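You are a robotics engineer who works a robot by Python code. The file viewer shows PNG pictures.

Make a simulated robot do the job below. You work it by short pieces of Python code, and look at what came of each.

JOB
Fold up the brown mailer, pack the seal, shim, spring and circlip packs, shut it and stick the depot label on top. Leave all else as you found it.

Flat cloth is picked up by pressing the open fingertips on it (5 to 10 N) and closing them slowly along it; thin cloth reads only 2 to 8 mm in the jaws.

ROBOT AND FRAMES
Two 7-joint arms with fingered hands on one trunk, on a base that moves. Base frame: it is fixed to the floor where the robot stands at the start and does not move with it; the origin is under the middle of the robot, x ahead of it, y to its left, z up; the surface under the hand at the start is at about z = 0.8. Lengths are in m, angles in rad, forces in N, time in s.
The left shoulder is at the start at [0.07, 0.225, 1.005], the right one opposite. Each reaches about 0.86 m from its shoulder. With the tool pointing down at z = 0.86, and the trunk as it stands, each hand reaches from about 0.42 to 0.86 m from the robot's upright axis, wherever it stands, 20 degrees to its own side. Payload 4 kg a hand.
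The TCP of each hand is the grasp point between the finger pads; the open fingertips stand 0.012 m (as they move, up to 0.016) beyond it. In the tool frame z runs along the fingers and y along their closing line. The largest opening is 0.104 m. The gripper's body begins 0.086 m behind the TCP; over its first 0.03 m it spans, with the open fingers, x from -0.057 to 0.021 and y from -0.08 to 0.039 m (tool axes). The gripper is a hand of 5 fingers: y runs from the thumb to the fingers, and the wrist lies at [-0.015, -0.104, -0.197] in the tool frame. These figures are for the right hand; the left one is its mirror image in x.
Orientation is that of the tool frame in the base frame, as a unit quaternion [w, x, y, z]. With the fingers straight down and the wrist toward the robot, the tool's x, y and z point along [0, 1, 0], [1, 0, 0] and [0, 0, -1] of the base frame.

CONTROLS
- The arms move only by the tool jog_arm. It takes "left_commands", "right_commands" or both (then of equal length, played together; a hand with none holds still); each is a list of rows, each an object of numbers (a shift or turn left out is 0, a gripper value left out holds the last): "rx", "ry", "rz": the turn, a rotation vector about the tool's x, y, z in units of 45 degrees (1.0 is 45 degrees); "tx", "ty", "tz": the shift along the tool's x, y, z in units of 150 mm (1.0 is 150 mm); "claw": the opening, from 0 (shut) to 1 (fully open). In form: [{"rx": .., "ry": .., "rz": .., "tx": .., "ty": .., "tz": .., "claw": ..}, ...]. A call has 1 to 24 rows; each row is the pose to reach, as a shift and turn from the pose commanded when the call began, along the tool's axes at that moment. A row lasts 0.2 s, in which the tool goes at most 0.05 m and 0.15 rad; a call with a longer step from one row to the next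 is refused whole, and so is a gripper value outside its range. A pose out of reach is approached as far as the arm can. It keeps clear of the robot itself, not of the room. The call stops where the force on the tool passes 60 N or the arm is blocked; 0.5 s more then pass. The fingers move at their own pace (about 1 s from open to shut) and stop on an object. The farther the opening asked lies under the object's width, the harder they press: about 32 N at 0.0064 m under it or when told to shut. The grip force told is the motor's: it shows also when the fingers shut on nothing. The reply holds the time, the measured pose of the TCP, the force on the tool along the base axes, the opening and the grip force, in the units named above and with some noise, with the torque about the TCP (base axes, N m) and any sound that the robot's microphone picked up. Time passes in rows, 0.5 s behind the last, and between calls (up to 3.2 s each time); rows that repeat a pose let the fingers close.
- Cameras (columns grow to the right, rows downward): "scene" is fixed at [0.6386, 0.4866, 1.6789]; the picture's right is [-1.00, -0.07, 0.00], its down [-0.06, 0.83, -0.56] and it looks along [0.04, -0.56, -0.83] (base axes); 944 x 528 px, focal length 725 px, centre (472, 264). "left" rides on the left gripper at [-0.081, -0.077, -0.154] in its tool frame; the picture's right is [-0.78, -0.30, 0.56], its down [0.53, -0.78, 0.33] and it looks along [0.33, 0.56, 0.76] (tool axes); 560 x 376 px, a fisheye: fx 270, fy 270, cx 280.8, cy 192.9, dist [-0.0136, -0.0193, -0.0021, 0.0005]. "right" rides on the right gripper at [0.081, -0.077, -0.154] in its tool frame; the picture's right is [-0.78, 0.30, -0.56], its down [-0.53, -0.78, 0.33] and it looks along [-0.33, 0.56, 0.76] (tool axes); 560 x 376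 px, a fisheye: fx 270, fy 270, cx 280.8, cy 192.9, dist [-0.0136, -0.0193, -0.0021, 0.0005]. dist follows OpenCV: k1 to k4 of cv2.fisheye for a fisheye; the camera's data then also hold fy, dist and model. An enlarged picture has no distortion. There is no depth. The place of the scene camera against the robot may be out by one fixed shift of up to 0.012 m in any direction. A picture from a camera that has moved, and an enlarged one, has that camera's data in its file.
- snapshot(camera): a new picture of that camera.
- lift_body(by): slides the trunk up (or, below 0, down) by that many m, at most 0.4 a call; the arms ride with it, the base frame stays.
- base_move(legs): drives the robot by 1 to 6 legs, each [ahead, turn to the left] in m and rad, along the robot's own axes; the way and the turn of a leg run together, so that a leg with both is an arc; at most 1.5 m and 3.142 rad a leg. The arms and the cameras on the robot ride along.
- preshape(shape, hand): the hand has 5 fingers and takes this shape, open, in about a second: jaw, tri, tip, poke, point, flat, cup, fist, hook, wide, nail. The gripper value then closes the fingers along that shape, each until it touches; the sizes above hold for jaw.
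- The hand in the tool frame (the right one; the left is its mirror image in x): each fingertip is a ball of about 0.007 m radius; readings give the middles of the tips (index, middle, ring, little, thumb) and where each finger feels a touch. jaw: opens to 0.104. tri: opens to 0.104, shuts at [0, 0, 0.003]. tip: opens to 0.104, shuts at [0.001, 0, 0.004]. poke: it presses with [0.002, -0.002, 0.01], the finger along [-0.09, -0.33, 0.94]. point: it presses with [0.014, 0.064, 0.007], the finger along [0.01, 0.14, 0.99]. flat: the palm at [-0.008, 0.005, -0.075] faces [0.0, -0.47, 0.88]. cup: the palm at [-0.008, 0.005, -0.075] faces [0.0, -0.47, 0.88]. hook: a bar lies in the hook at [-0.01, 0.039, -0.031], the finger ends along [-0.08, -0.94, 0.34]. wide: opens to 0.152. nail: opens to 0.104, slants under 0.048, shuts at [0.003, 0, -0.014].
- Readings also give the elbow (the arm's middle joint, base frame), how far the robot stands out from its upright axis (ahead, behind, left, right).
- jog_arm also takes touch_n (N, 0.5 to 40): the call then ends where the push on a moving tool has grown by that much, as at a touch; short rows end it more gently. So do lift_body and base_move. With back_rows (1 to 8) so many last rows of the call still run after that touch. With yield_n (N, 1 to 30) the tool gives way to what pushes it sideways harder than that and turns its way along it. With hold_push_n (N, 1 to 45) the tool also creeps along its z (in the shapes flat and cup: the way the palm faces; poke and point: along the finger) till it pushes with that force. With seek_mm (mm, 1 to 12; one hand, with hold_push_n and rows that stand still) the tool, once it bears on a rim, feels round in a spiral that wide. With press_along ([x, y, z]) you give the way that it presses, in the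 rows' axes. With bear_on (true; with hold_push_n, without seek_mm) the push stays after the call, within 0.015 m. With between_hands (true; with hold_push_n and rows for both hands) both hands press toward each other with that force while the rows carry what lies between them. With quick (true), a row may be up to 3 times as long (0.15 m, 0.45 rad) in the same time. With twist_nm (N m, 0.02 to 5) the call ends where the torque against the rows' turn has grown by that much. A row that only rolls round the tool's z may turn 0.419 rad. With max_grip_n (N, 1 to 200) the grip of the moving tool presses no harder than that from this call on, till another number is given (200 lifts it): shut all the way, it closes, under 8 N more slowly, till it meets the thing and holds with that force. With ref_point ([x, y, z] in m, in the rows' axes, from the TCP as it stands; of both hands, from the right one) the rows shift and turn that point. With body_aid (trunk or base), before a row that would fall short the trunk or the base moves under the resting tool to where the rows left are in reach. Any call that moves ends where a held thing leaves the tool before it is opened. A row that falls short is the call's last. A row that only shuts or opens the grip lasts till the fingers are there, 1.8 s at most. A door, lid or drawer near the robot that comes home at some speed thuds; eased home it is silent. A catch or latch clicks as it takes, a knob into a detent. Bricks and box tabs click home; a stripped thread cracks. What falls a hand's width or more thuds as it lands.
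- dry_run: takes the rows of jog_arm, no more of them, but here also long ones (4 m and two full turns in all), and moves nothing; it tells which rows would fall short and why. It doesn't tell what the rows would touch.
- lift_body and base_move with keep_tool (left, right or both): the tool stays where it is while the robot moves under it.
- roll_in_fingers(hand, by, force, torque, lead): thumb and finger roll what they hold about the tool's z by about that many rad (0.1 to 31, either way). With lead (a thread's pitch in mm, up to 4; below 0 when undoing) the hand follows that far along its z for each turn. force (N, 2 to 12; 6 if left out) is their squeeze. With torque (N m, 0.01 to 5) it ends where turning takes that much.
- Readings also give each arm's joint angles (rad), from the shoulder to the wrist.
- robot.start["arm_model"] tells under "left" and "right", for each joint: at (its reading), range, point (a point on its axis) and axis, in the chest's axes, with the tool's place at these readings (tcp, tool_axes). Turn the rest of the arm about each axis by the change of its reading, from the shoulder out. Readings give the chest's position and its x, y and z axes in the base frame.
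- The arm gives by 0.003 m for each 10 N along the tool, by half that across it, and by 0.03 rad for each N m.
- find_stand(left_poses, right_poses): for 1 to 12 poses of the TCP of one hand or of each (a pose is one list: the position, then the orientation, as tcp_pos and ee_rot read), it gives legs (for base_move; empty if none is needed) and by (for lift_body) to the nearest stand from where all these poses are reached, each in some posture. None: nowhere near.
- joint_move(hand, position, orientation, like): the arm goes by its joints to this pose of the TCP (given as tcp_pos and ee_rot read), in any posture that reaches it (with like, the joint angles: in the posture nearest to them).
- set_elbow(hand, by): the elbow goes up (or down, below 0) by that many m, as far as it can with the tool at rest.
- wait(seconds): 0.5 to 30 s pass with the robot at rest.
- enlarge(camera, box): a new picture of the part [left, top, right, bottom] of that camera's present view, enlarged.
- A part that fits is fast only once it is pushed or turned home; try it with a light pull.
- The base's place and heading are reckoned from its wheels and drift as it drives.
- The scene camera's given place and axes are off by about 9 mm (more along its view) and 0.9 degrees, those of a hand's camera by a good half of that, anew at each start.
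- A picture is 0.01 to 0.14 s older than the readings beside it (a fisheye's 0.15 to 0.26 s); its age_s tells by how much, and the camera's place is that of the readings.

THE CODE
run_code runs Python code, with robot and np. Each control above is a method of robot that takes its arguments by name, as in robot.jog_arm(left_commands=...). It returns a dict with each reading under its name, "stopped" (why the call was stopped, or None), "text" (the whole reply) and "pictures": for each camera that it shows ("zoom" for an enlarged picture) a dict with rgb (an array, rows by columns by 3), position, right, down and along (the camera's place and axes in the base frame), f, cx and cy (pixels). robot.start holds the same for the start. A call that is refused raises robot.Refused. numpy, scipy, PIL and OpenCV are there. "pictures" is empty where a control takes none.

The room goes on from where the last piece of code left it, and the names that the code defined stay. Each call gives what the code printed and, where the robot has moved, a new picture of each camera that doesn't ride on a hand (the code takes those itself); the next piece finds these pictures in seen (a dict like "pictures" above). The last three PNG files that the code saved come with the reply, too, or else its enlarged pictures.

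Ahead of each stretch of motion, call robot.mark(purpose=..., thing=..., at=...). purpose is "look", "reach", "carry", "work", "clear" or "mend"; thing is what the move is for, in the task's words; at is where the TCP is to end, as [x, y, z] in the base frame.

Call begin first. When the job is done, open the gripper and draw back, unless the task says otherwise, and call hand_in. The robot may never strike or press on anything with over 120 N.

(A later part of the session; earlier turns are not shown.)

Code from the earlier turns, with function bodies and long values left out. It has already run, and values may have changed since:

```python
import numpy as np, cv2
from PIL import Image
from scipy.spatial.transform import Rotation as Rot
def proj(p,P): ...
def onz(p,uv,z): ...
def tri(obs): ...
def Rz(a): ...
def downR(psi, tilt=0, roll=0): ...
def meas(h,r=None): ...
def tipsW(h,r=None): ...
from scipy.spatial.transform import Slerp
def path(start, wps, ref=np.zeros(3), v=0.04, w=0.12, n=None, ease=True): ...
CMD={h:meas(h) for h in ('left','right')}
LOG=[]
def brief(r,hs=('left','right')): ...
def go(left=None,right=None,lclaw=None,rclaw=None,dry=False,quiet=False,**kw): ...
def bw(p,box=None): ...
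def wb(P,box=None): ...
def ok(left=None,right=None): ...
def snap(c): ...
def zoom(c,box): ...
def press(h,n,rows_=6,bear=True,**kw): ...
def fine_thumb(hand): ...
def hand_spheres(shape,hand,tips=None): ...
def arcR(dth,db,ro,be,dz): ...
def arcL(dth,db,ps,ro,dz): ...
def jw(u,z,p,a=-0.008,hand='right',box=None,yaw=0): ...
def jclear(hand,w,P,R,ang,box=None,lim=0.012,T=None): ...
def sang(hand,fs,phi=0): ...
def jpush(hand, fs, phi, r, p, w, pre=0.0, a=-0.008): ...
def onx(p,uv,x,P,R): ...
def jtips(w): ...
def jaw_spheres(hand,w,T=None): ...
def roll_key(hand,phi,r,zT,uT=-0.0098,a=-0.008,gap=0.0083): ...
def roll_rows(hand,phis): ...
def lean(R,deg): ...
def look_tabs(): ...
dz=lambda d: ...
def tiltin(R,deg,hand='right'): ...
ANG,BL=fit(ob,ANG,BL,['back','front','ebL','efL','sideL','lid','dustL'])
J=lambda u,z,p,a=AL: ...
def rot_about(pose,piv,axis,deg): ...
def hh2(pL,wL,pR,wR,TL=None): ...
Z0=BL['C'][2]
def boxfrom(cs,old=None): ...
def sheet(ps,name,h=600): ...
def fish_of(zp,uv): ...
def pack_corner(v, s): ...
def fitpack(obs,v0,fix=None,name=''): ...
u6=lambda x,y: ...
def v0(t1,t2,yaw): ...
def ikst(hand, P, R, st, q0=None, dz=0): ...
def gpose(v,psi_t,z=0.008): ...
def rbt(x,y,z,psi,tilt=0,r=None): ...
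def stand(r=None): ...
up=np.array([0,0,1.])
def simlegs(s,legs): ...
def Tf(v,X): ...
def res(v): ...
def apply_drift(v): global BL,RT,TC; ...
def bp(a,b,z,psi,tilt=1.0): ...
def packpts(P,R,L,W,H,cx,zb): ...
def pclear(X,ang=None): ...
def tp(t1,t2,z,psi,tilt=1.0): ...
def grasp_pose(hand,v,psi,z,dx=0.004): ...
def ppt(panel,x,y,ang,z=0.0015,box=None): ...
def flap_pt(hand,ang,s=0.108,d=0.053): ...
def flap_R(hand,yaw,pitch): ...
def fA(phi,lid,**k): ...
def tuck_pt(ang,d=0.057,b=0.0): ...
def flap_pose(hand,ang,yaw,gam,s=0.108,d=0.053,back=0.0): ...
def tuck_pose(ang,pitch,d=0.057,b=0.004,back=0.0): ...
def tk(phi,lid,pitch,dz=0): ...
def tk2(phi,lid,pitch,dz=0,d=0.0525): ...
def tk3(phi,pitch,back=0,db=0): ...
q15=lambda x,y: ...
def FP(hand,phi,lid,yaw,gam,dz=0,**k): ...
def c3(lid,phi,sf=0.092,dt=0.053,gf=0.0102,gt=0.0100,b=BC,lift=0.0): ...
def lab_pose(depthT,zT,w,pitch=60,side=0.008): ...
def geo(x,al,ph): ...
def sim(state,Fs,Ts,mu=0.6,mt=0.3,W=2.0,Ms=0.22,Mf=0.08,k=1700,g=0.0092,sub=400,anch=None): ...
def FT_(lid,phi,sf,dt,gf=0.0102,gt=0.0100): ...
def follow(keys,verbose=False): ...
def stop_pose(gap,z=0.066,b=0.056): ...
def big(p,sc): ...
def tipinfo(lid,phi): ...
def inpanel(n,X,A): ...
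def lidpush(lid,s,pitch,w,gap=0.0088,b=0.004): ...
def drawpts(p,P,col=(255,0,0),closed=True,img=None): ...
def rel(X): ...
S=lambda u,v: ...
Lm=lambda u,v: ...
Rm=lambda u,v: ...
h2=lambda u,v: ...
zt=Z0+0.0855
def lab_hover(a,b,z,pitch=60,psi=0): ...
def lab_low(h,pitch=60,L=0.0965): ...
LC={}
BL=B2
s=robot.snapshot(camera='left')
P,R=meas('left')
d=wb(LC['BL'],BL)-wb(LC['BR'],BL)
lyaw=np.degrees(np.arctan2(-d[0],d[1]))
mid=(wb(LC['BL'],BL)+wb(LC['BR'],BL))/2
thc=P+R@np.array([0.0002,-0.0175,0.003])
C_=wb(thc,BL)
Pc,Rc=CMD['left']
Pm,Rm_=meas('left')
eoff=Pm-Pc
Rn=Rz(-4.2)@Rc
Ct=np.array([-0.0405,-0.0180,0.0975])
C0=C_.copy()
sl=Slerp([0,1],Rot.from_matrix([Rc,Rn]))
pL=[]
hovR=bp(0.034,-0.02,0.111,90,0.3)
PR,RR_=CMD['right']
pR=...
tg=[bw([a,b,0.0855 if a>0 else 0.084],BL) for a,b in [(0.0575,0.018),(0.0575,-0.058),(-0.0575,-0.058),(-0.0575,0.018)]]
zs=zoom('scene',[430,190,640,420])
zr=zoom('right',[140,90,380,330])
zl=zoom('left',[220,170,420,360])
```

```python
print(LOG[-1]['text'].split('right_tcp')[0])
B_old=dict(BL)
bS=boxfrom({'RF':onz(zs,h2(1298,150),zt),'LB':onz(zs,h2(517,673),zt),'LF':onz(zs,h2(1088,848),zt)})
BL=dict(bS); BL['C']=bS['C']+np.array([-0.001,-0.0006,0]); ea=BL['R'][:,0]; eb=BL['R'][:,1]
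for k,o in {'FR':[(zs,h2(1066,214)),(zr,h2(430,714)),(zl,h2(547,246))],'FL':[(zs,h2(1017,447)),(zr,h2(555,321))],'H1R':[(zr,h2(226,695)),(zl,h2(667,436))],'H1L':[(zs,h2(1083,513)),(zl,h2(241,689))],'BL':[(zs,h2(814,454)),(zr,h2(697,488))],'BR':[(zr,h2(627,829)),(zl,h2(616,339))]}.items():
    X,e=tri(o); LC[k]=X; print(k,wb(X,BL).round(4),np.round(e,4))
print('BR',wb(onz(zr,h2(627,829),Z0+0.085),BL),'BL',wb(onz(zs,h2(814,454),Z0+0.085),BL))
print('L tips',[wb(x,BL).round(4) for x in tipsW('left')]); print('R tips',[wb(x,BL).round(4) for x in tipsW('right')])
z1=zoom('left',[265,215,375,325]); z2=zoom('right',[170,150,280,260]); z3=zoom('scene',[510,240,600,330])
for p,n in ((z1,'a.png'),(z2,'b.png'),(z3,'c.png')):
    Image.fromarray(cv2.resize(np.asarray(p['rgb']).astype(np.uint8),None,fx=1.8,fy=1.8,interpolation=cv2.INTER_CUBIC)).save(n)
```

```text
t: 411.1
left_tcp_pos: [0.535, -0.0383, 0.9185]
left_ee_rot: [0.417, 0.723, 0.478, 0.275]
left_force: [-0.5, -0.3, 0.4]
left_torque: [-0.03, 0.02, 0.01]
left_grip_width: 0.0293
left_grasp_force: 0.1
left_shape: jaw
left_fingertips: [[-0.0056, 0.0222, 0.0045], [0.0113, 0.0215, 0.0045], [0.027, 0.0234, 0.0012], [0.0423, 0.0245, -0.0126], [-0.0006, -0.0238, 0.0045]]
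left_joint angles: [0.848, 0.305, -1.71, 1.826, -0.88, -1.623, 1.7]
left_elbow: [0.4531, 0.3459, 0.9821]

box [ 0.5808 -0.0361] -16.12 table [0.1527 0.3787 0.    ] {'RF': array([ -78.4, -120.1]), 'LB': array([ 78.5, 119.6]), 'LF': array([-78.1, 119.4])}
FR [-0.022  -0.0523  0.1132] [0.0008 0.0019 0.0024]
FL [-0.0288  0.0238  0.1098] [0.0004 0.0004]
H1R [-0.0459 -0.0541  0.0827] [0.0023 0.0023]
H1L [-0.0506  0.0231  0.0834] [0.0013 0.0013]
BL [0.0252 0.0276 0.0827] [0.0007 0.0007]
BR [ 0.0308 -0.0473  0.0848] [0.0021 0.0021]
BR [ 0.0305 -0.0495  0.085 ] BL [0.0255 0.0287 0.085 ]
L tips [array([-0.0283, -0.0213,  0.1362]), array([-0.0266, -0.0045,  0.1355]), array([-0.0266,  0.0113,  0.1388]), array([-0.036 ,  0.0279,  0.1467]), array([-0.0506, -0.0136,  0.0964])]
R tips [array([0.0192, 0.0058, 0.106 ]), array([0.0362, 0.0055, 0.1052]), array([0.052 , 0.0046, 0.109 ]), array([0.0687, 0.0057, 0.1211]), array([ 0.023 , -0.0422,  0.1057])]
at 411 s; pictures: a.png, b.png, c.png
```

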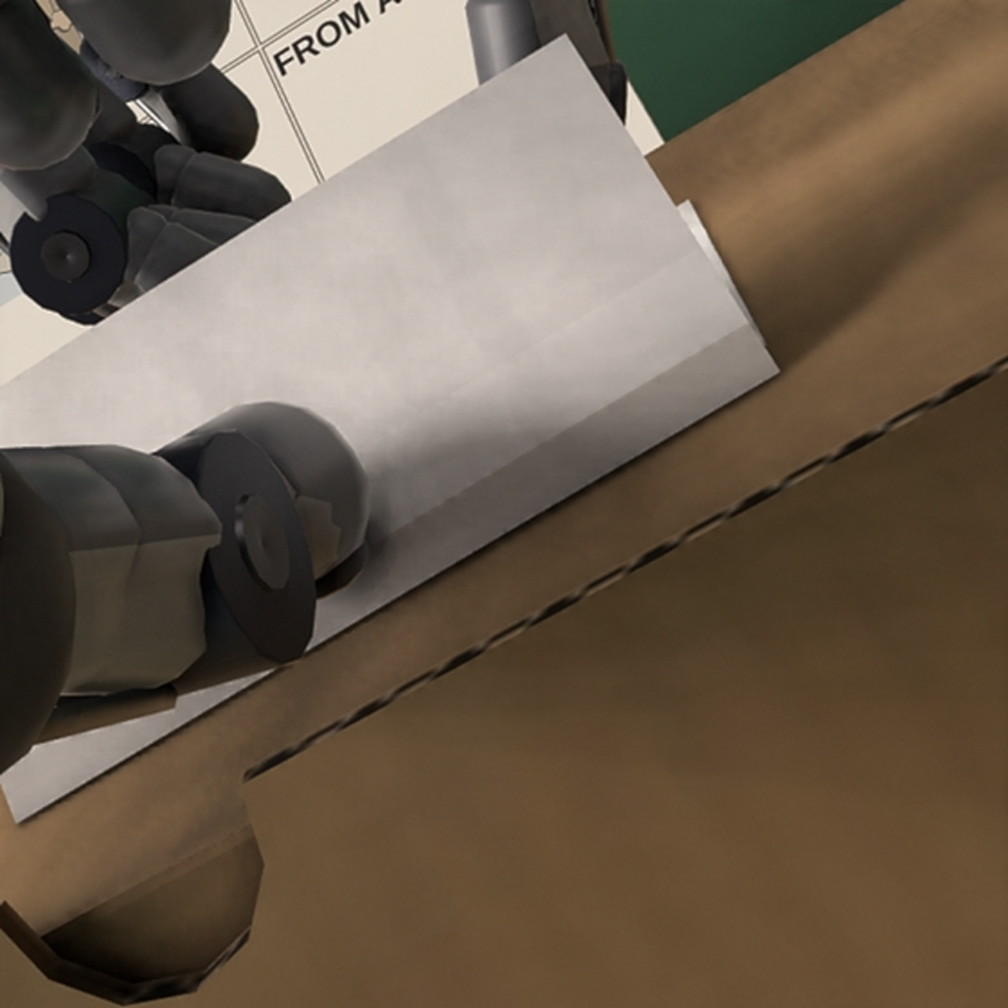

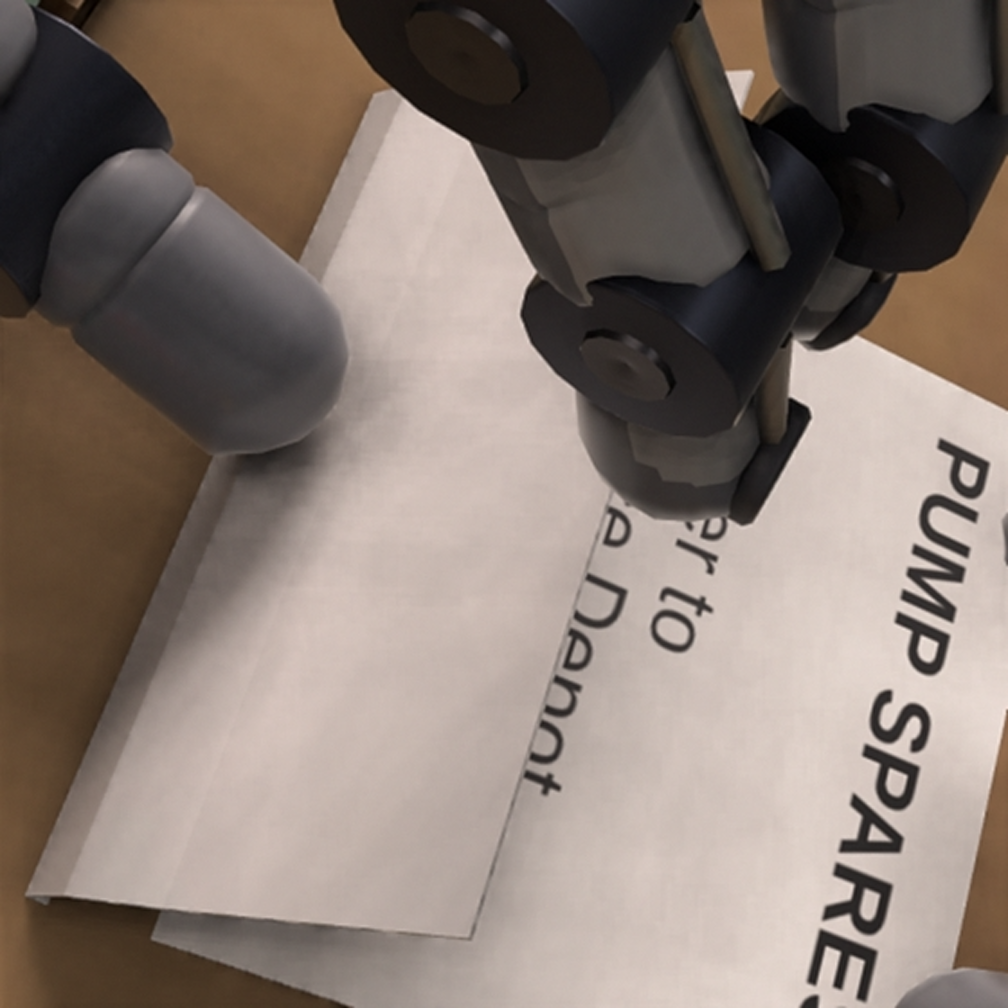

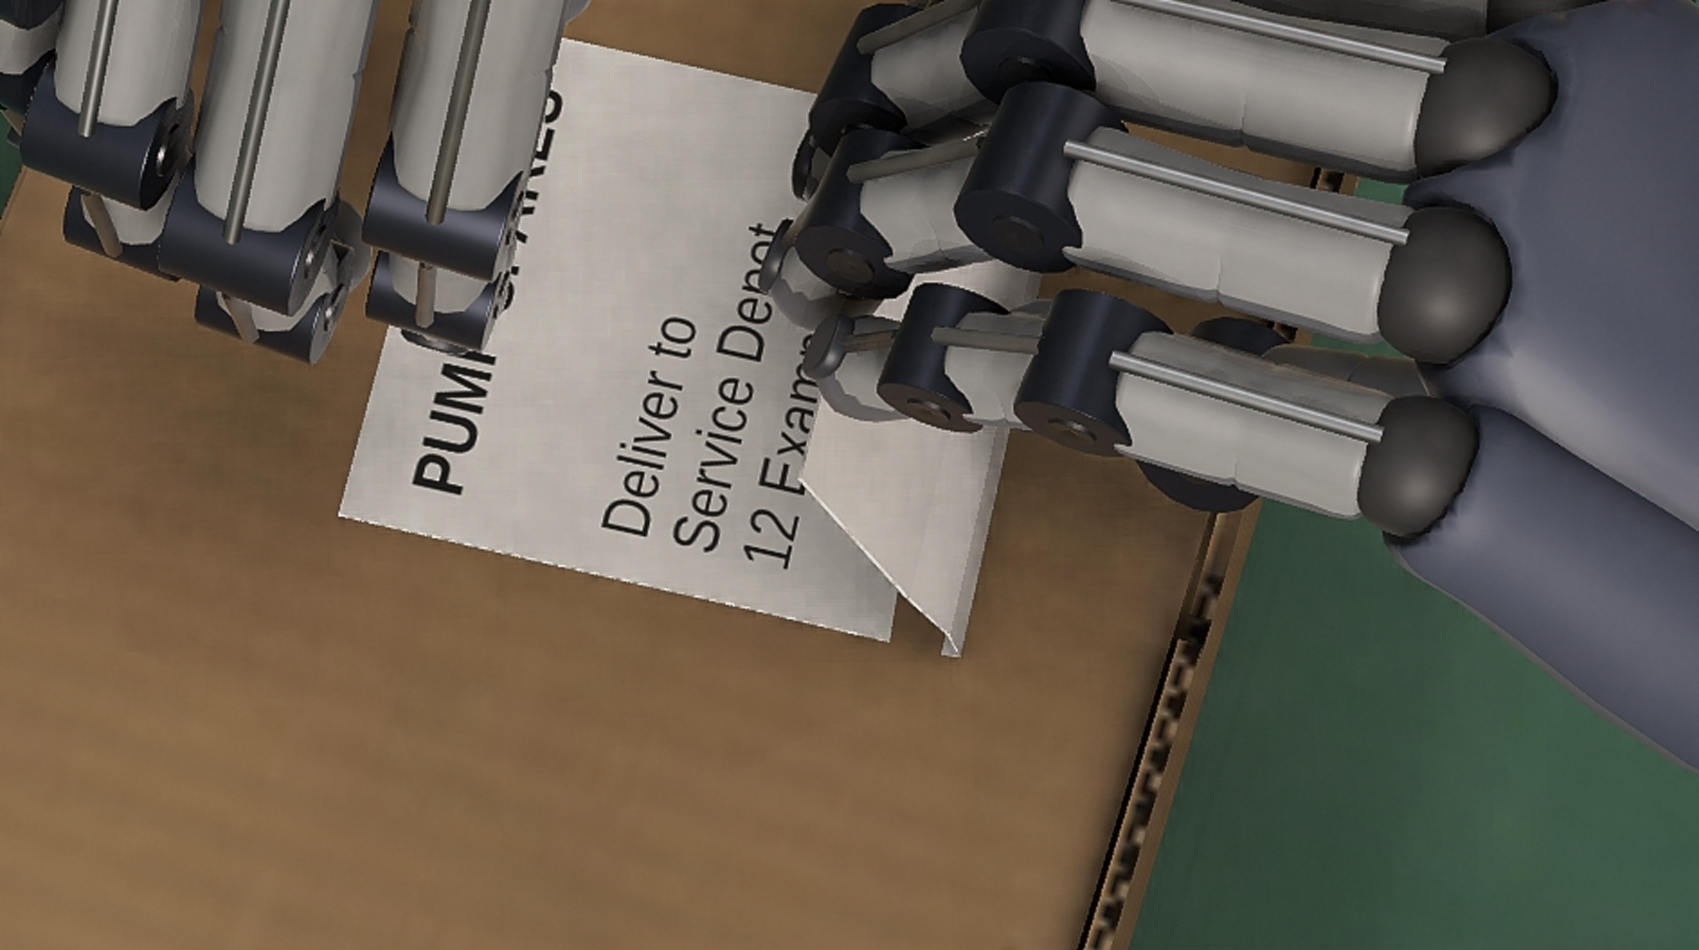

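```python
holdR=bp(0.005,-0.089,0.0995,90,15); PR,RR_=CMD['right']
pR=path(CMD['right'],[bp(0.018,-0.055,0.113,90,6),bp(0.007,-0.085,0.108,90,14),holdR],v=0.022,w=0.08); print(len(pR))
wR=np.interp(np.arange(len(pR)),[0,len(pR)-2],[0.028,0.004])
for p,w in zip(pR,wR):
    T=jtips(w); print(wb(p[0],BL).round(4),[wb(p[0]+p[1]@T[i],BL).round(3) for i in (0,4)],hh2(CMD['left'],0.03,p,w),jclear('right',w,*p,ANG))
print(ok(right=pR))
Pm,Rm_=meas('left'); eoff=Pm-CMD['left'][0]
print('L psi in box',Rot.from_matrix(BL['R'].T@Rm_@np.array([[0,1,0],[1,0,0],[0,0,-1.]]).T).as_euler('ZYX',degrees=True))
def Lth(C,pitch,w,psi=3.3):
    R=BL['R']@downR(psi,pitch); return bw(C,BL)-R@(jtips(w)[4]*[-1,1,1]),R
for C,pi,w in [((-0.060,-0.014,0.100),35,0.03),((-0.058,-0.014,0.097),12,0.03),((-0.0715,-0.015,0.103),35,0.0),((-0.04,-0.013,0.18),35,0.0),((0.0,-0.02,0.18),35,0.0)]:
    p=Lth(C,pi,w); print(C,pi,hh2(p,w,holdR,0.004),jclear('left',w,*p,ANG))
```

```text
6
[ 0.0228 -0.0265  0.112 ] [array([ 0.018, -0.005,  0.109]), array([ 0.022, -0.048,  0.109])] middle-index 31 {}
[ 0.0204 -0.0439  0.1129] [array([ 0.015, -0.025,  0.11 ]), array([ 0.02 , -0.063,  0.109])] middle-index 29 {}
[ 0.0167 -0.0596  0.1129] [array([ 0.011, -0.044,  0.111]), array([ 0.017, -0.075,  0.108])] index-index 28 {}
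[ 0.0115 -0.0745  0.1113] [array([ 0.006, -0.062,  0.11 ]), array([ 0.012, -0.087,  0.106])] index-index 33 {}
[ 0.0066 -0.0858  0.1073] [array([ 0.001, -0.076,  0.106]), array([ 0.007, -0.095,  0.102])] index-index 40 {'lid': 'thumb 9'}
[ 0.005  -0.089   0.0995] [array([-0.001, -0.079,  0.098]), array([ 0.005, -0.098,  0.094])] index-index 42 {'lid': 'thumb 1', 'dustR': 'thumb 5', 'stripR': 'thumb 8', 'inR': 'thumb 8'}
True
L psi in box [ -6.8735 -59.9116  -0.1144]
(-0.06, -0.014, 0.1) 35 index-index 39 {'lid': 'thumb 8'}
(-0.058, -0.014, 0.097) 12 index-index 34 {'lid': 'thumb 5', 'tuck': 'thumb 12'}
(-0.0715, -0.015, 0.103) 35 index-index 58 {'front': 'thumb 11', 'lid': 'thumb 12', 'tuck': 'thumb 12'}
(-0.04, -0.013, 0.18) 35 index-index 51 {}
(0.0, -0.02, 0.18) 35 index-middle 40 {}
at 411 s; pictures: scene
```

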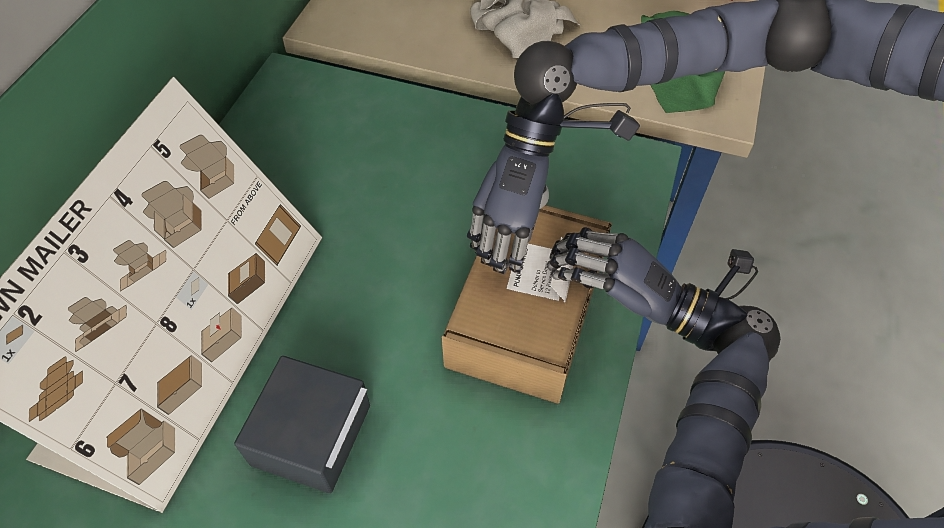

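```python
holdR=bp(0.005,-0.086,0.1005,90,12)
pR=path(CMD['right'],[bp(0.018,-0.055,0.113,90,5),bp(0.007,-0.082,0.109,90,11),holdR],v=0.022,w=0.08)
robot.mark(purpose='mend',thing='mailer lid, to hold it while the depot label is reset',at=[float(x) for x in holdR[0]-up*0.004])
r=go(right=pR,rclaw=0.004/0.104,quiet=True)
r=press('right',15,rows_=5)
print([wb(x,BL).round(4) for x in tipsW('right')])
l=snap('left'); rr=snap('right'); sheet([l,rr],'a.png',h=620)
```

```text
t 414.3 stopped: None
  left tcp [ 0.5338 -0.0384  0.9175] F [-1.0, 0.0, -1.2] T [-0.02, 0.01, 0.03] w 0.0293 gf 0.1 err [ 0.1 -2.9  2.9] rot [-0.   0.1  0.6] q [ 0.85  0.31 -1.71  1.83 -0.88 -1.62  1.7 ]
  right tcp [ 0.561  -0.1207  0.8971] F [-1.2, -0.2, 16.4] T [-0.1, 0.08, 0.02] w 0.0051 gf 0.0 err [ 0.3 -0.   4.8] rot [-0.   0.1 -0.2] q [ 1.14  0.52 -1.19  1.14  1.98 -1.23 -1.28]
  > left_mean force: [-0.61, -0.14, -0.36]
  > right_mean force: [-0.47, -1.76, 11.71]
  > right_still pressing with: 15
  > right_touch: [-, -, -, -, [0.0041, -0.0085, 0.0107]]
  > right joints allow a turn about the tool's z of: [4.014, -1.222]
[array([-0.0006, -0.0761,  0.0965]), array([ 0.0159, -0.0761,  0.096 ]), array([ 0.0324, -0.0761,  0.0998]), array([ 0.0484, -0.0767,  0.1113]), array([ 0.0039, -0.0908,  0.0946])]
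at 414 s; pictures: scene, a.png
```

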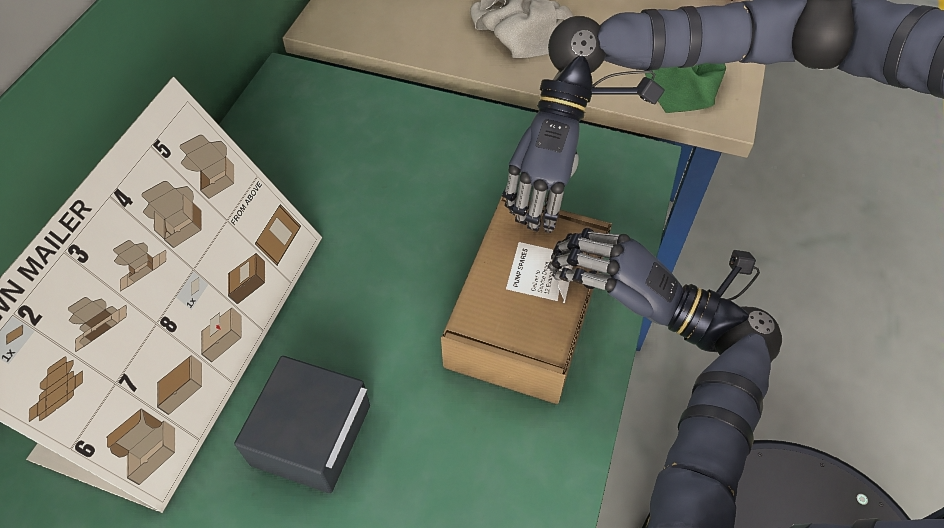

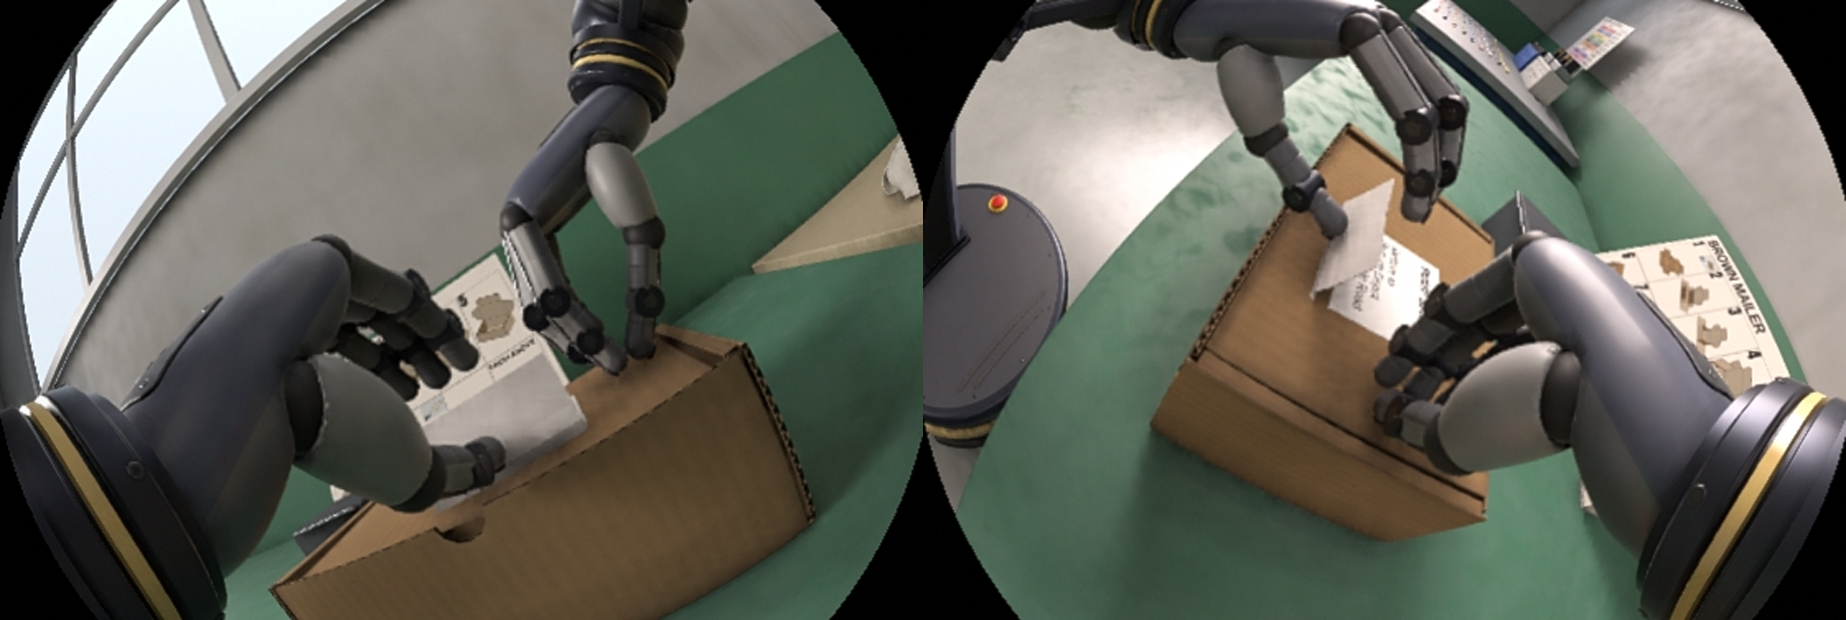

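```python
Pm,Rm_=meas('left'); eoff=Pm-CMD['left'][0]; print(eoff)
T30=jtips(0.03)[4]*[-1,1,1]
tgt=Lth((-0.060,-0.014,0.100),35,0.03)
pL=path(CMD['left'],[(tgt[0]+tgt[1]@T30-eoff,tgt[1])],ref=T30,v=0.01,w=0.125); print(len(pL))
assert ok(left=pL)
robot.mark(purpose='mend',thing='depot label',at=[float(x) for x in tgt[0]])
r=go(left=pL,touch_n=6)
print([wb(x,BL).round(4) for x in tipsW('left')])
zr=zoom('right',[170,70,340,240]); zl=zoom('left',[230,170,400,340]); zs=zoom('scene',[490,220,610,330])
for p,n in ((zs,'a.png'),(zr,'b.png'),(zl,'c.png')):
    Image.fromarray(cv2.resize(np.asarray(p['rgb']).astype(np.uint8),None,fx=2,fy=2,interpolation=cv2.INTER_CUBIC)).save(n)
```

```text
[ 0.0001 -0.0029  0.0029]
6
t 416.7 stopped: None
  left tcp [ 0.5375 -0.0366  0.9169] F [0.3, 0.2, 0.6] T [-0.01, -0.02, 0.03] w 0.0292 gf 0.1 err [ 2.6 -2.2  5.1] rot [-0.3 -0.1  0.4] q [ 0.84  0.2  -1.44  1.87 -0.41 -1.77  1.47]
  > right_still pressing with: 15
  > right_touch: [-, -, -, -, [0.004, -0.0126, 0.012]]
  > left joints allow a turn about the tool's z of: [4.538, -0.873]
[array([-0.0196, -0.0159,  0.1267]), array([-0.0212,  0.001 ,  0.1263]), array([-0.0226,  0.0166,  0.13  ]), array([-0.0306,  0.0315,  0.1418]), array([-0.0581, -0.0126,  0.1022])]
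at 417 s; pictures: scene, a.png, b.png, c.png
```

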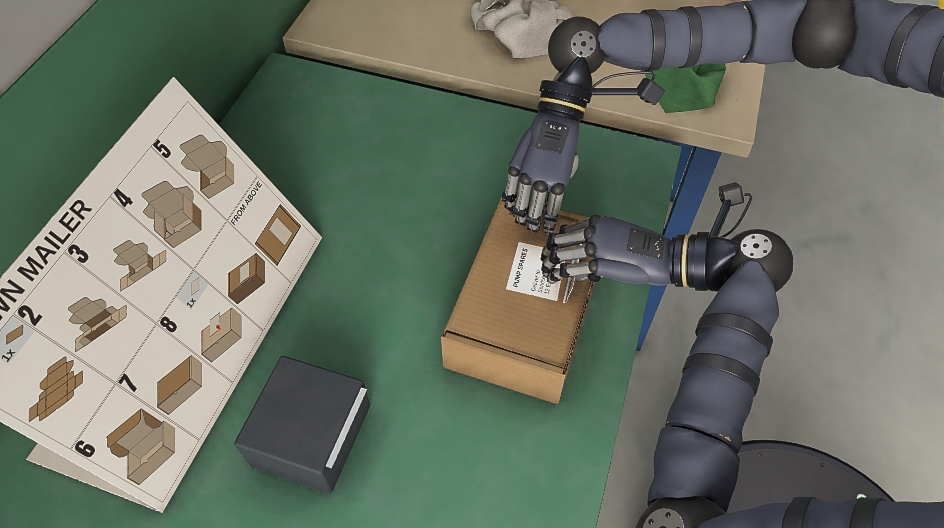

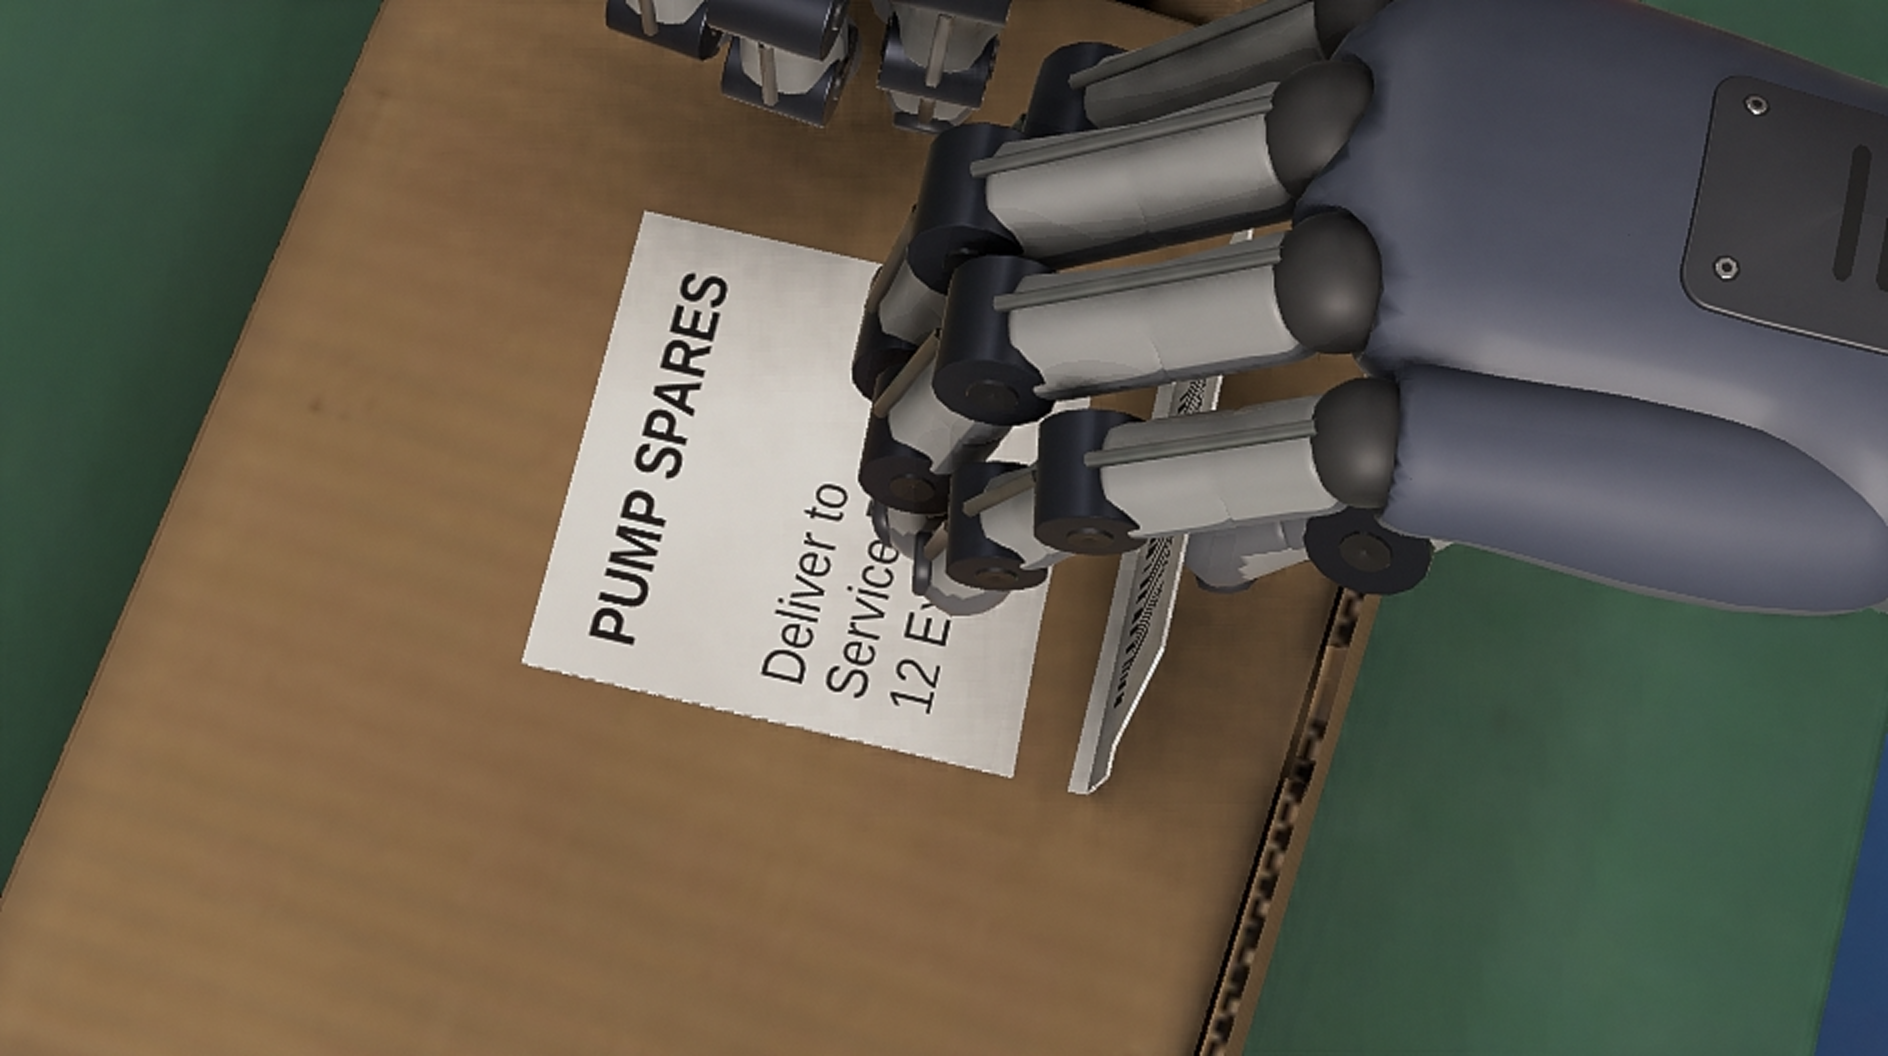

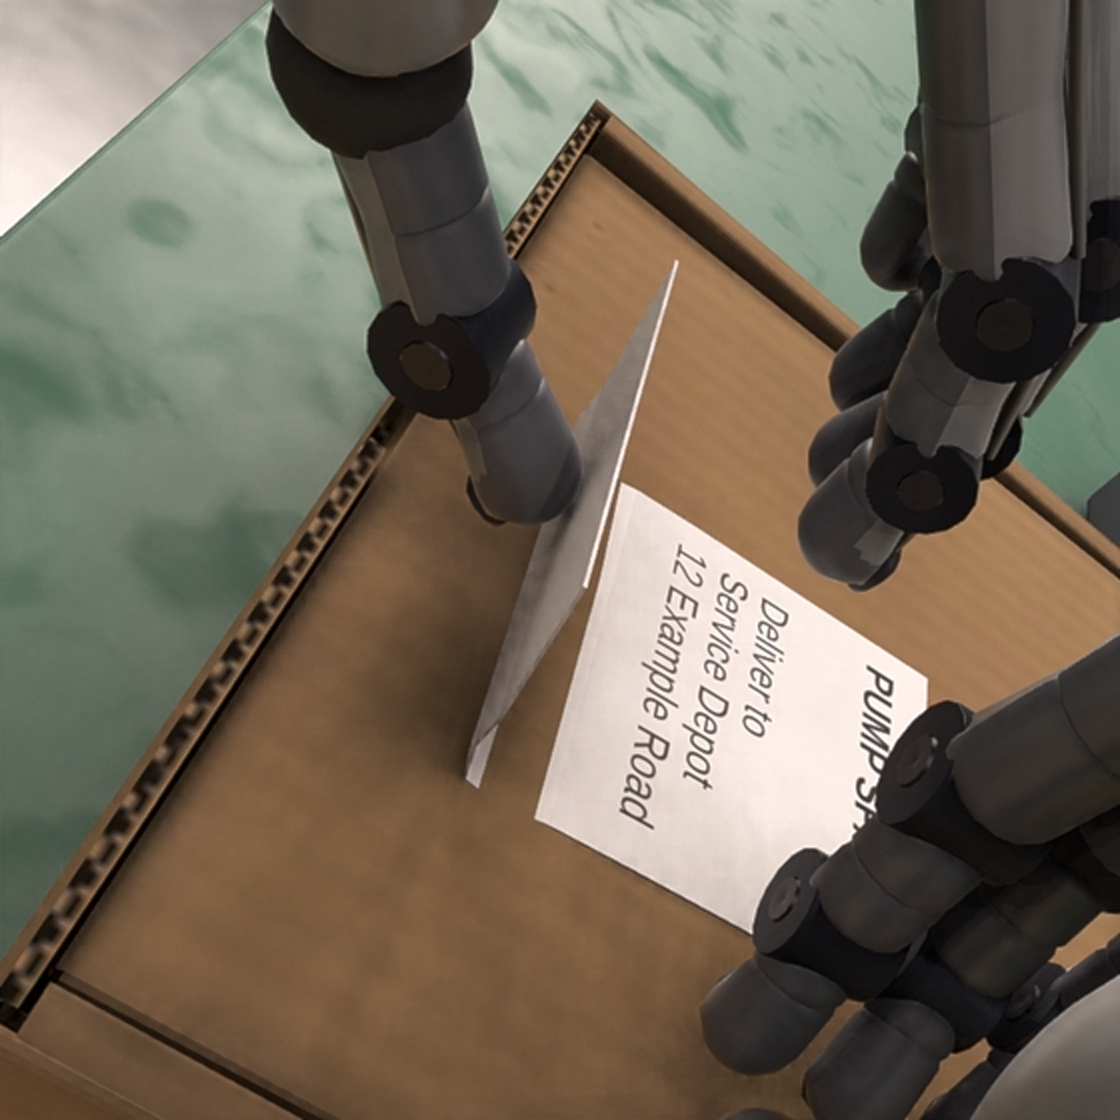

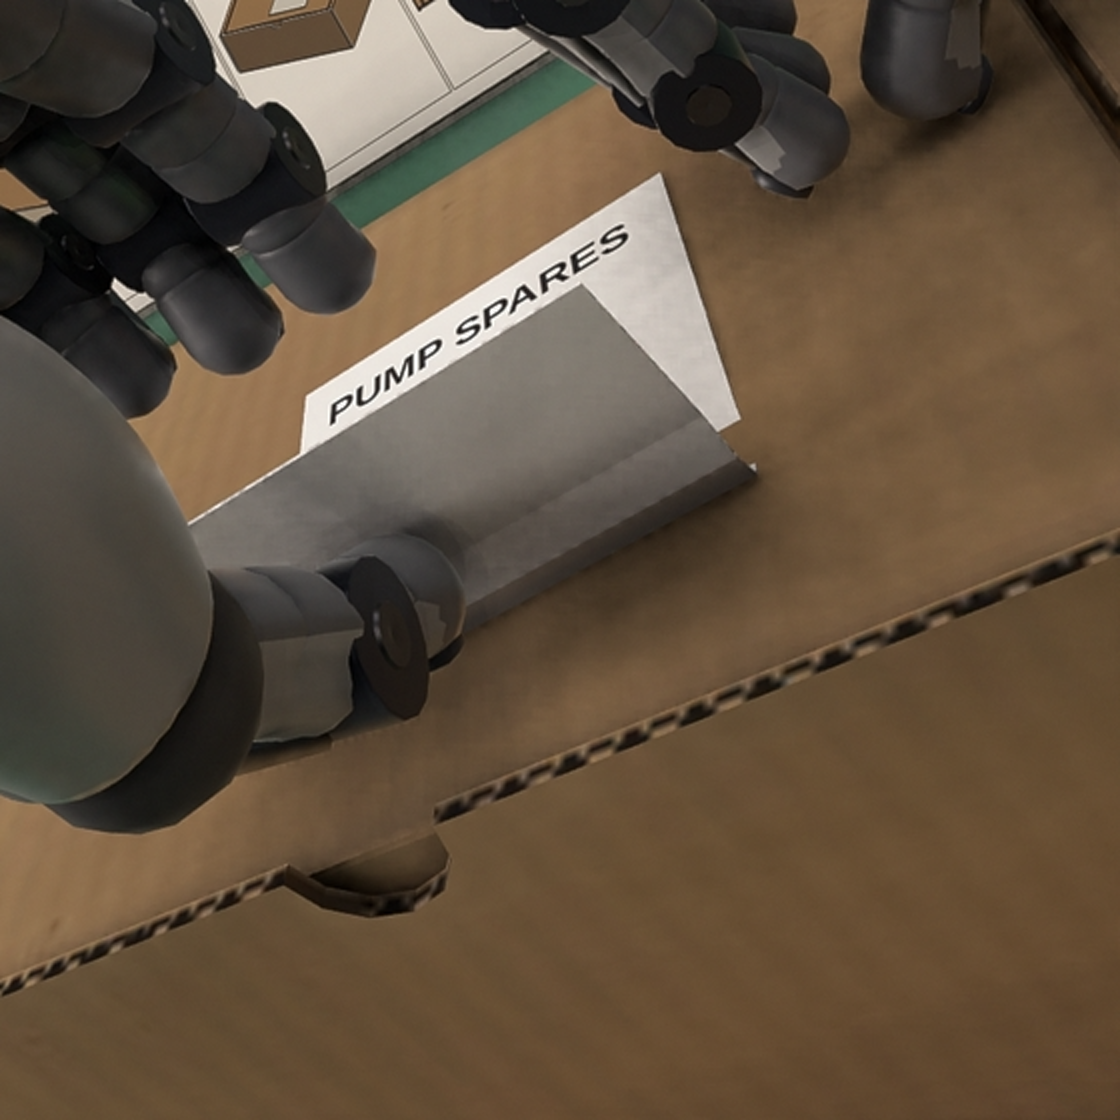

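```python
for k,o in {'FR':[(zr,h2(585,587)),(zl,h2(583,284))],'FL':[(zs,h2(1164,651)),(zr,h2(677,261))],'BR':[(zs,h2(645,211)),(zl,h2(661,173))],'BL':[(zs,h2(522,663)),(zr,h2(927,679)),(zl,h2(306,394))],'H1R':[(zr,h2(474,783)),(zl,h2(757,472))]}.items():
    X,e=tri(o); LC[k]=X; print(k,wb(X,BL).round(4),np.round(e,4))
print('scene on plane',wb(onz(zs,h2(645,211),Z0+0.0848),BL),wb(onz(zs,h2(522,663),Z0+0.0848),BL),wb(onz(zs,h2(1084,793),Z0+0.083),BL))
P,R=meas('left'); thc=P+R@(jtips(0.0295)[4]*[-1,1,1]); print('thumb',wb(thc,BL), proj(zr,[thc])*2, proj(zl,[thc])*2, proj(zs,[thc])*2)
```

```text
FR [-0.0487 -0.0512  0.1171] [0.0001 0.0001]
FL [-0.0557  0.0222  0.1196] [0. 0.]
BR [ 0.0318 -0.0465  0.0837] [0.0014 0.0014]
BL [0.0261 0.0294 0.0836] [0.0008 0.0007 0.0014]
H1R [-0.0416 -0.0504  0.0782] [0.0001 0.0001]
scene on plane [ 0.0324 -0.0472  0.0848] [0.0262 0.0291 0.0848] [-0.0495  0.0231  0.083 ]
thumb [-0.0576 -0.0128  0.1023] [[542.8122 450.4493]] [[386.1144 562.4834]] [[1229.3251  513.0499]]
at 417 s; pictures: none, as the robot has not moved
```

```python
Pm,Rm_=meas('left'); eoff=Pm-CMD['left'][0]; print(eoff)
Cg=np.array([-0.0688,-0.0175,0.0995]); Cn=wb(thc,BL)
pL=[]; 
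for u,w in [(0.2,0.018),(0.55,0.008),(0.85,0.008),(1,0.005)]:
    p=Lth(Cn+(Cg-Cn)*u,35,w,psi=3.9); pL.append((p[0]-eoff,p[1]))
p=Lth(Cg,35,0.0,psi=3.9); pG=(p[0]-eoff,p[1])
robot.mark(purpose='mend',thing='depot label',at=[float(x) for x in p[0]])
r=go(left=pL,lclaw=0.007/0.104); print([wb(x,BL).round(4) for x in tipsW('left')])
r=go(left=[pG,pG],lclaw=0.0,max_grip_n=5); print([wb(x,BL).round(4) for x in tipsW('left')], r['left_fingertips'])
zr=zoom('right',[170,70,340,240]); zl=zoom('left',[230,170,400,340])
sheet([zr,zl],'a.png',h=900)
```

```text
[ 0.0026 -0.0022  0.0051]
t 418.0 stopped: None
  left tcp [ 0.5144 -0.0355  0.9058] F [0.4, 0.0, 0.3] T [0.01, -0.04, 0.01] w 0.0095 gf 20.4 err [ 1.4 -1.8  3.6] rot [-0.4 -0.2  0.4] q [ 0.82  0.18 -1.49  1.88 -0.44 -1.83  1.5 ]
  > left_touch: [[-0.0058, 0.0028, 0.0022], [0.0107, 0.0033, 0.0026], -, -, [-0.0012, 0.0022, 0.0005]]
  > right_still pressing with: 15
  > right_touch: [-, -, -, -, [0.004, -0.0129, 0.012]]
  > left joints allow a turn about the tool's z of: [4.538, -0.698]
[array([-0.0542, -0.0225,  0.1089]), array([-0.0543, -0.0053,  0.1094]), array([-0.0565,  0.0112,  0.1109]), array([-0.0636,  0.0265,  0.1228]), array([-0.0668, -0.0184,  0.1037])]
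t 418.9 stopped: None
  left tcp [ 0.5128 -0.0352  0.9053] F [-0.7, 1.0, 2.8] T [-0.01, -0.02, 0.01] w 0.0056 gf 5.5 err [ 1.8 -2.   4.5] rot [-0.4 -0.4  0.4] q [ 0.82  0.18 -1.49  1.88 -0.45 -1.83  1.5 ]
  > left_touch: [[-0.0052, 0.002, 0.0036], [0.011, 0.0023, 0.0027], [0.0268, 0.0005, -0.0003], -, [-0.0009, 0.0022, 0.0008]]
  > right_still pressing with: 15
  > right_touch: [-, -, -, -, [0.0027, -0.0125, 0.0116]]
  > left joints allow a turn about the tool's z of: [4.363, -0.698]
[array([-0.0571, -0.0226,  0.1069]), array([-0.0559, -0.0055,  0.1089]), array([-0.0621,  0.0114,  0.1095]), array([-0.0688,  0.0245,  0.119 ]), array([-0.0683, -0.0177,  0.1019])] [[-0.006, 0.0064, 0.0035], [0.011, 0.0096, 0.0032], [0.0283, 0.006, -0.0002], [0.0418, 0.0069, -0.0113], [-0.0003, -0.0053, 0.0013]]
at 419 s; pictures: scene, a.png
```

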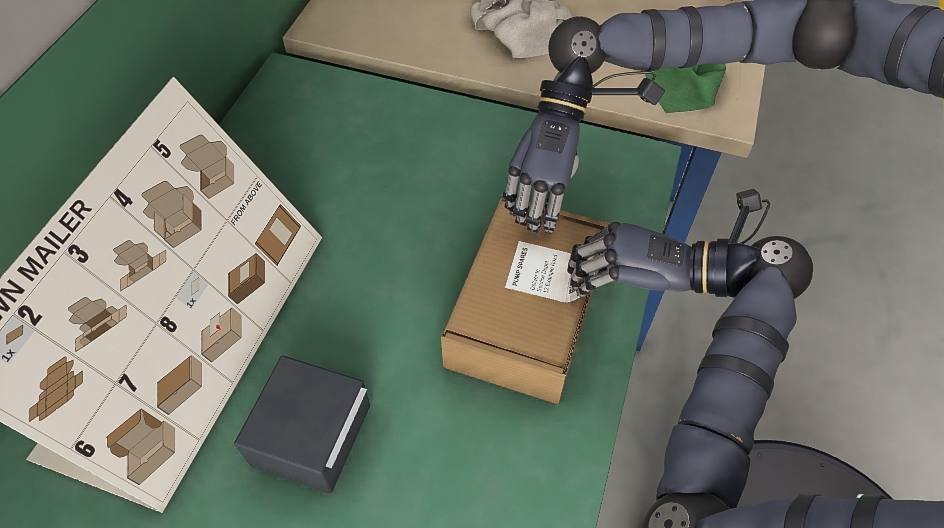

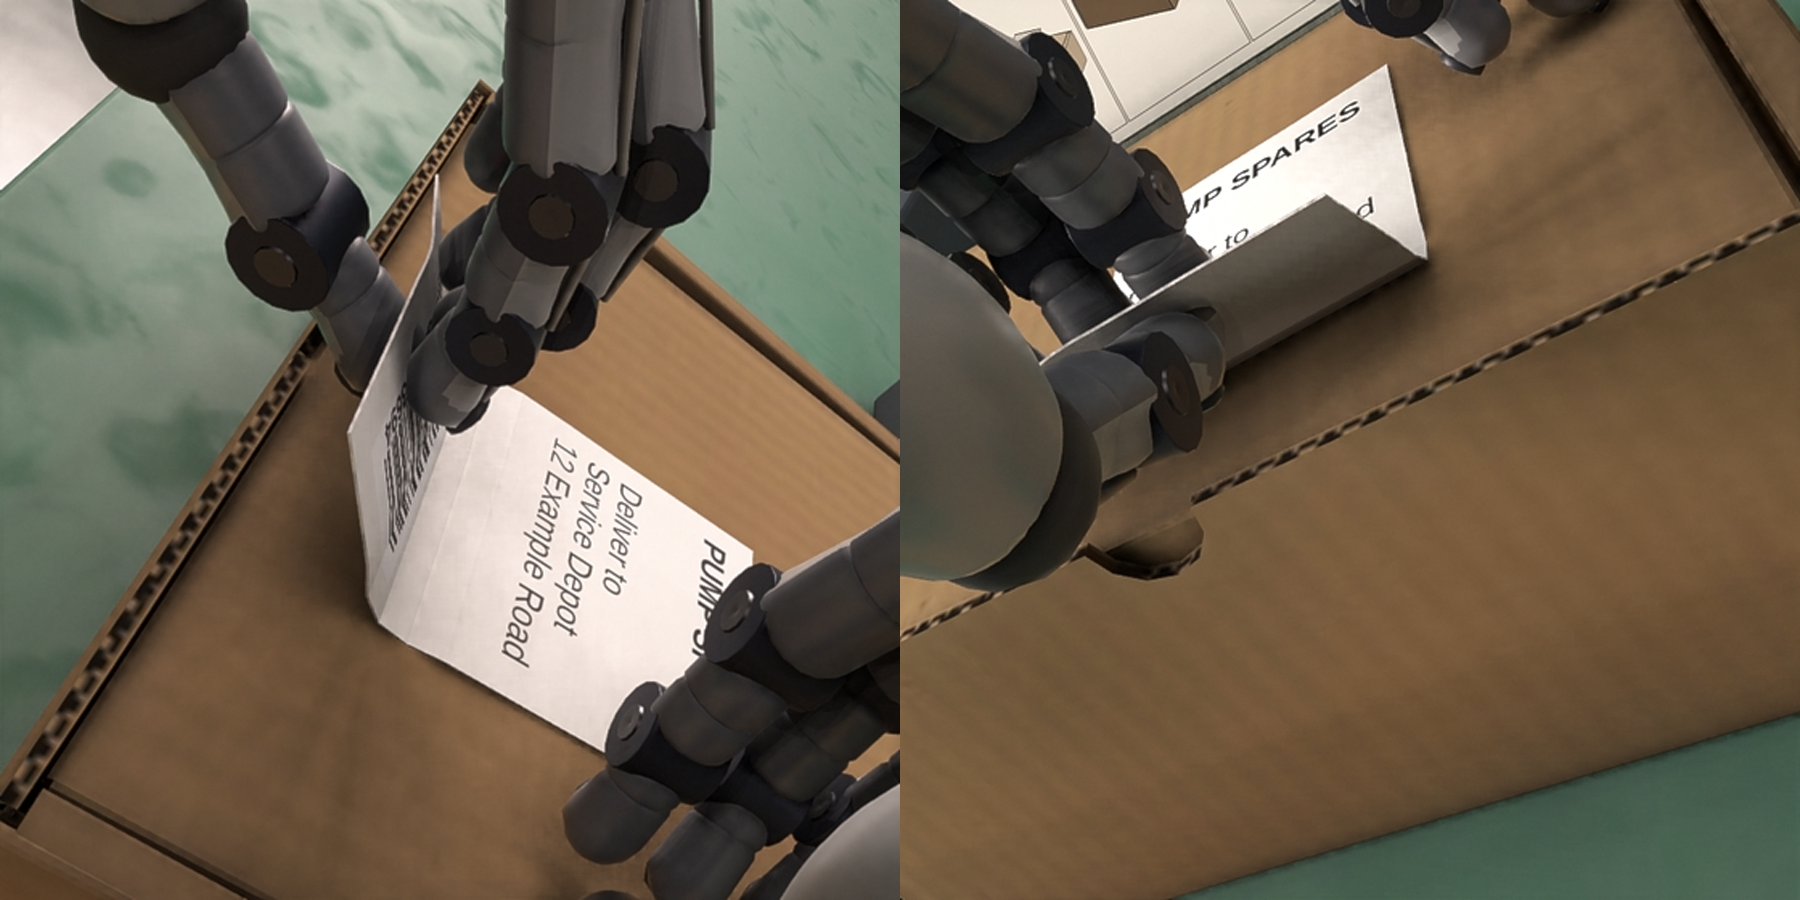

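```python
P0,R0=CMD['left']; el=Rz(BL['yaw']+4.5)[:,0]
pp=[(P0+el*a+up*z,R0) for a,z in [(0.0003,0.004),(0.0012,0.009),(0.004,0.016),(0.0085,0.023),(0.013,0.031),(0.019,0.041),(0.026,0.052),(0.034,0.063),(0.040,0.073),(0.043,0.081)]]
assert ok(left=pp)
robot.mark(purpose='mend',thing='depot label',at=[float(x) for x in pp[-1][0]])
r=go(left=pp,touch_n=8); brief(r,('right',))
print([wb(x,BL).round(4) for x in tipsW('left')])
zs=zoom('scene',[430,190,640,420]); zr=zoom('right',[200,20,420,260]); zl=zoom('left',[220,160,420,350])
for p,n in ((zs,'a.png'),(zr,'b.png'),(zl,'c.png')):
    Image.fromarray(cv2.resize(np.asarray(p['rgb']).astype(np.uint8),None,fx=2,fy=2,interpolation=cv2.INTER_CUBIC)).save(n)
```

```text
t 423.1 stopped: None
  left tcp [ 0.5566 -0.0431  0.9853] F [-0.1, 0.4, -0.2] T [0.03, 0.0, -0.02] w 0.0032 gf 4.7 err [ 3.5 -1.2  3.5] rot [-0.3 -0.2  0.3] q [ 0.95  0.18 -1.33  1.91 -0.3  -1.83  1.35]
  > left_touch: [[-0.0058, 0.0015, 0.0031], [0.0114, 0.0018, 0.0027], -, -, [-0.0008, 0.0009, 0.0023]]
  > right_still pressing with: 15
  > right_touch: [-, -, -, -, [0.0038, -0.0115, 0.0118]]
  > left joints allow a turn about the tool's z of: [4.887, -0.698]
t 423.1 stopped: None
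  right tcp [ 0.5618 -0.118   0.8975] F [-0.3, 2.3, 14.5] T [-0.1, 0.11, 0.01] w 0.0061 gf 0.0 err [1.1 2.7 5.2] rot [ 0.2  0.1 -0.2] q [ 1.14  0.52 -1.19  1.14  1.98 -1.22 -1.27]
  > left_touch: [[-0.0058, 0.0015, 0.0031], [0.0114, 0.0018, 0.0027], -, -, [-0.0008, 0.0009, 0.0023]]
  > right_still pressing with: 15
  > right_touch: [-, -, -, -, [0.0038, -0.0115, 0.0118]]
  > left joints allow a turn about the tool's z of: [4.887, -0.698]
[array([-0.0128, -0.018 ,  0.1869]), array([-0.0126, -0.0015,  0.1884]), array([-0.0169,  0.0153,  0.1896]), array([-0.028 ,  0.0292,  0.1986]), array([-0.0233, -0.013 ,  0.1813])]
at 423 s; pictures: scene, a.png, b.png, c.png
```

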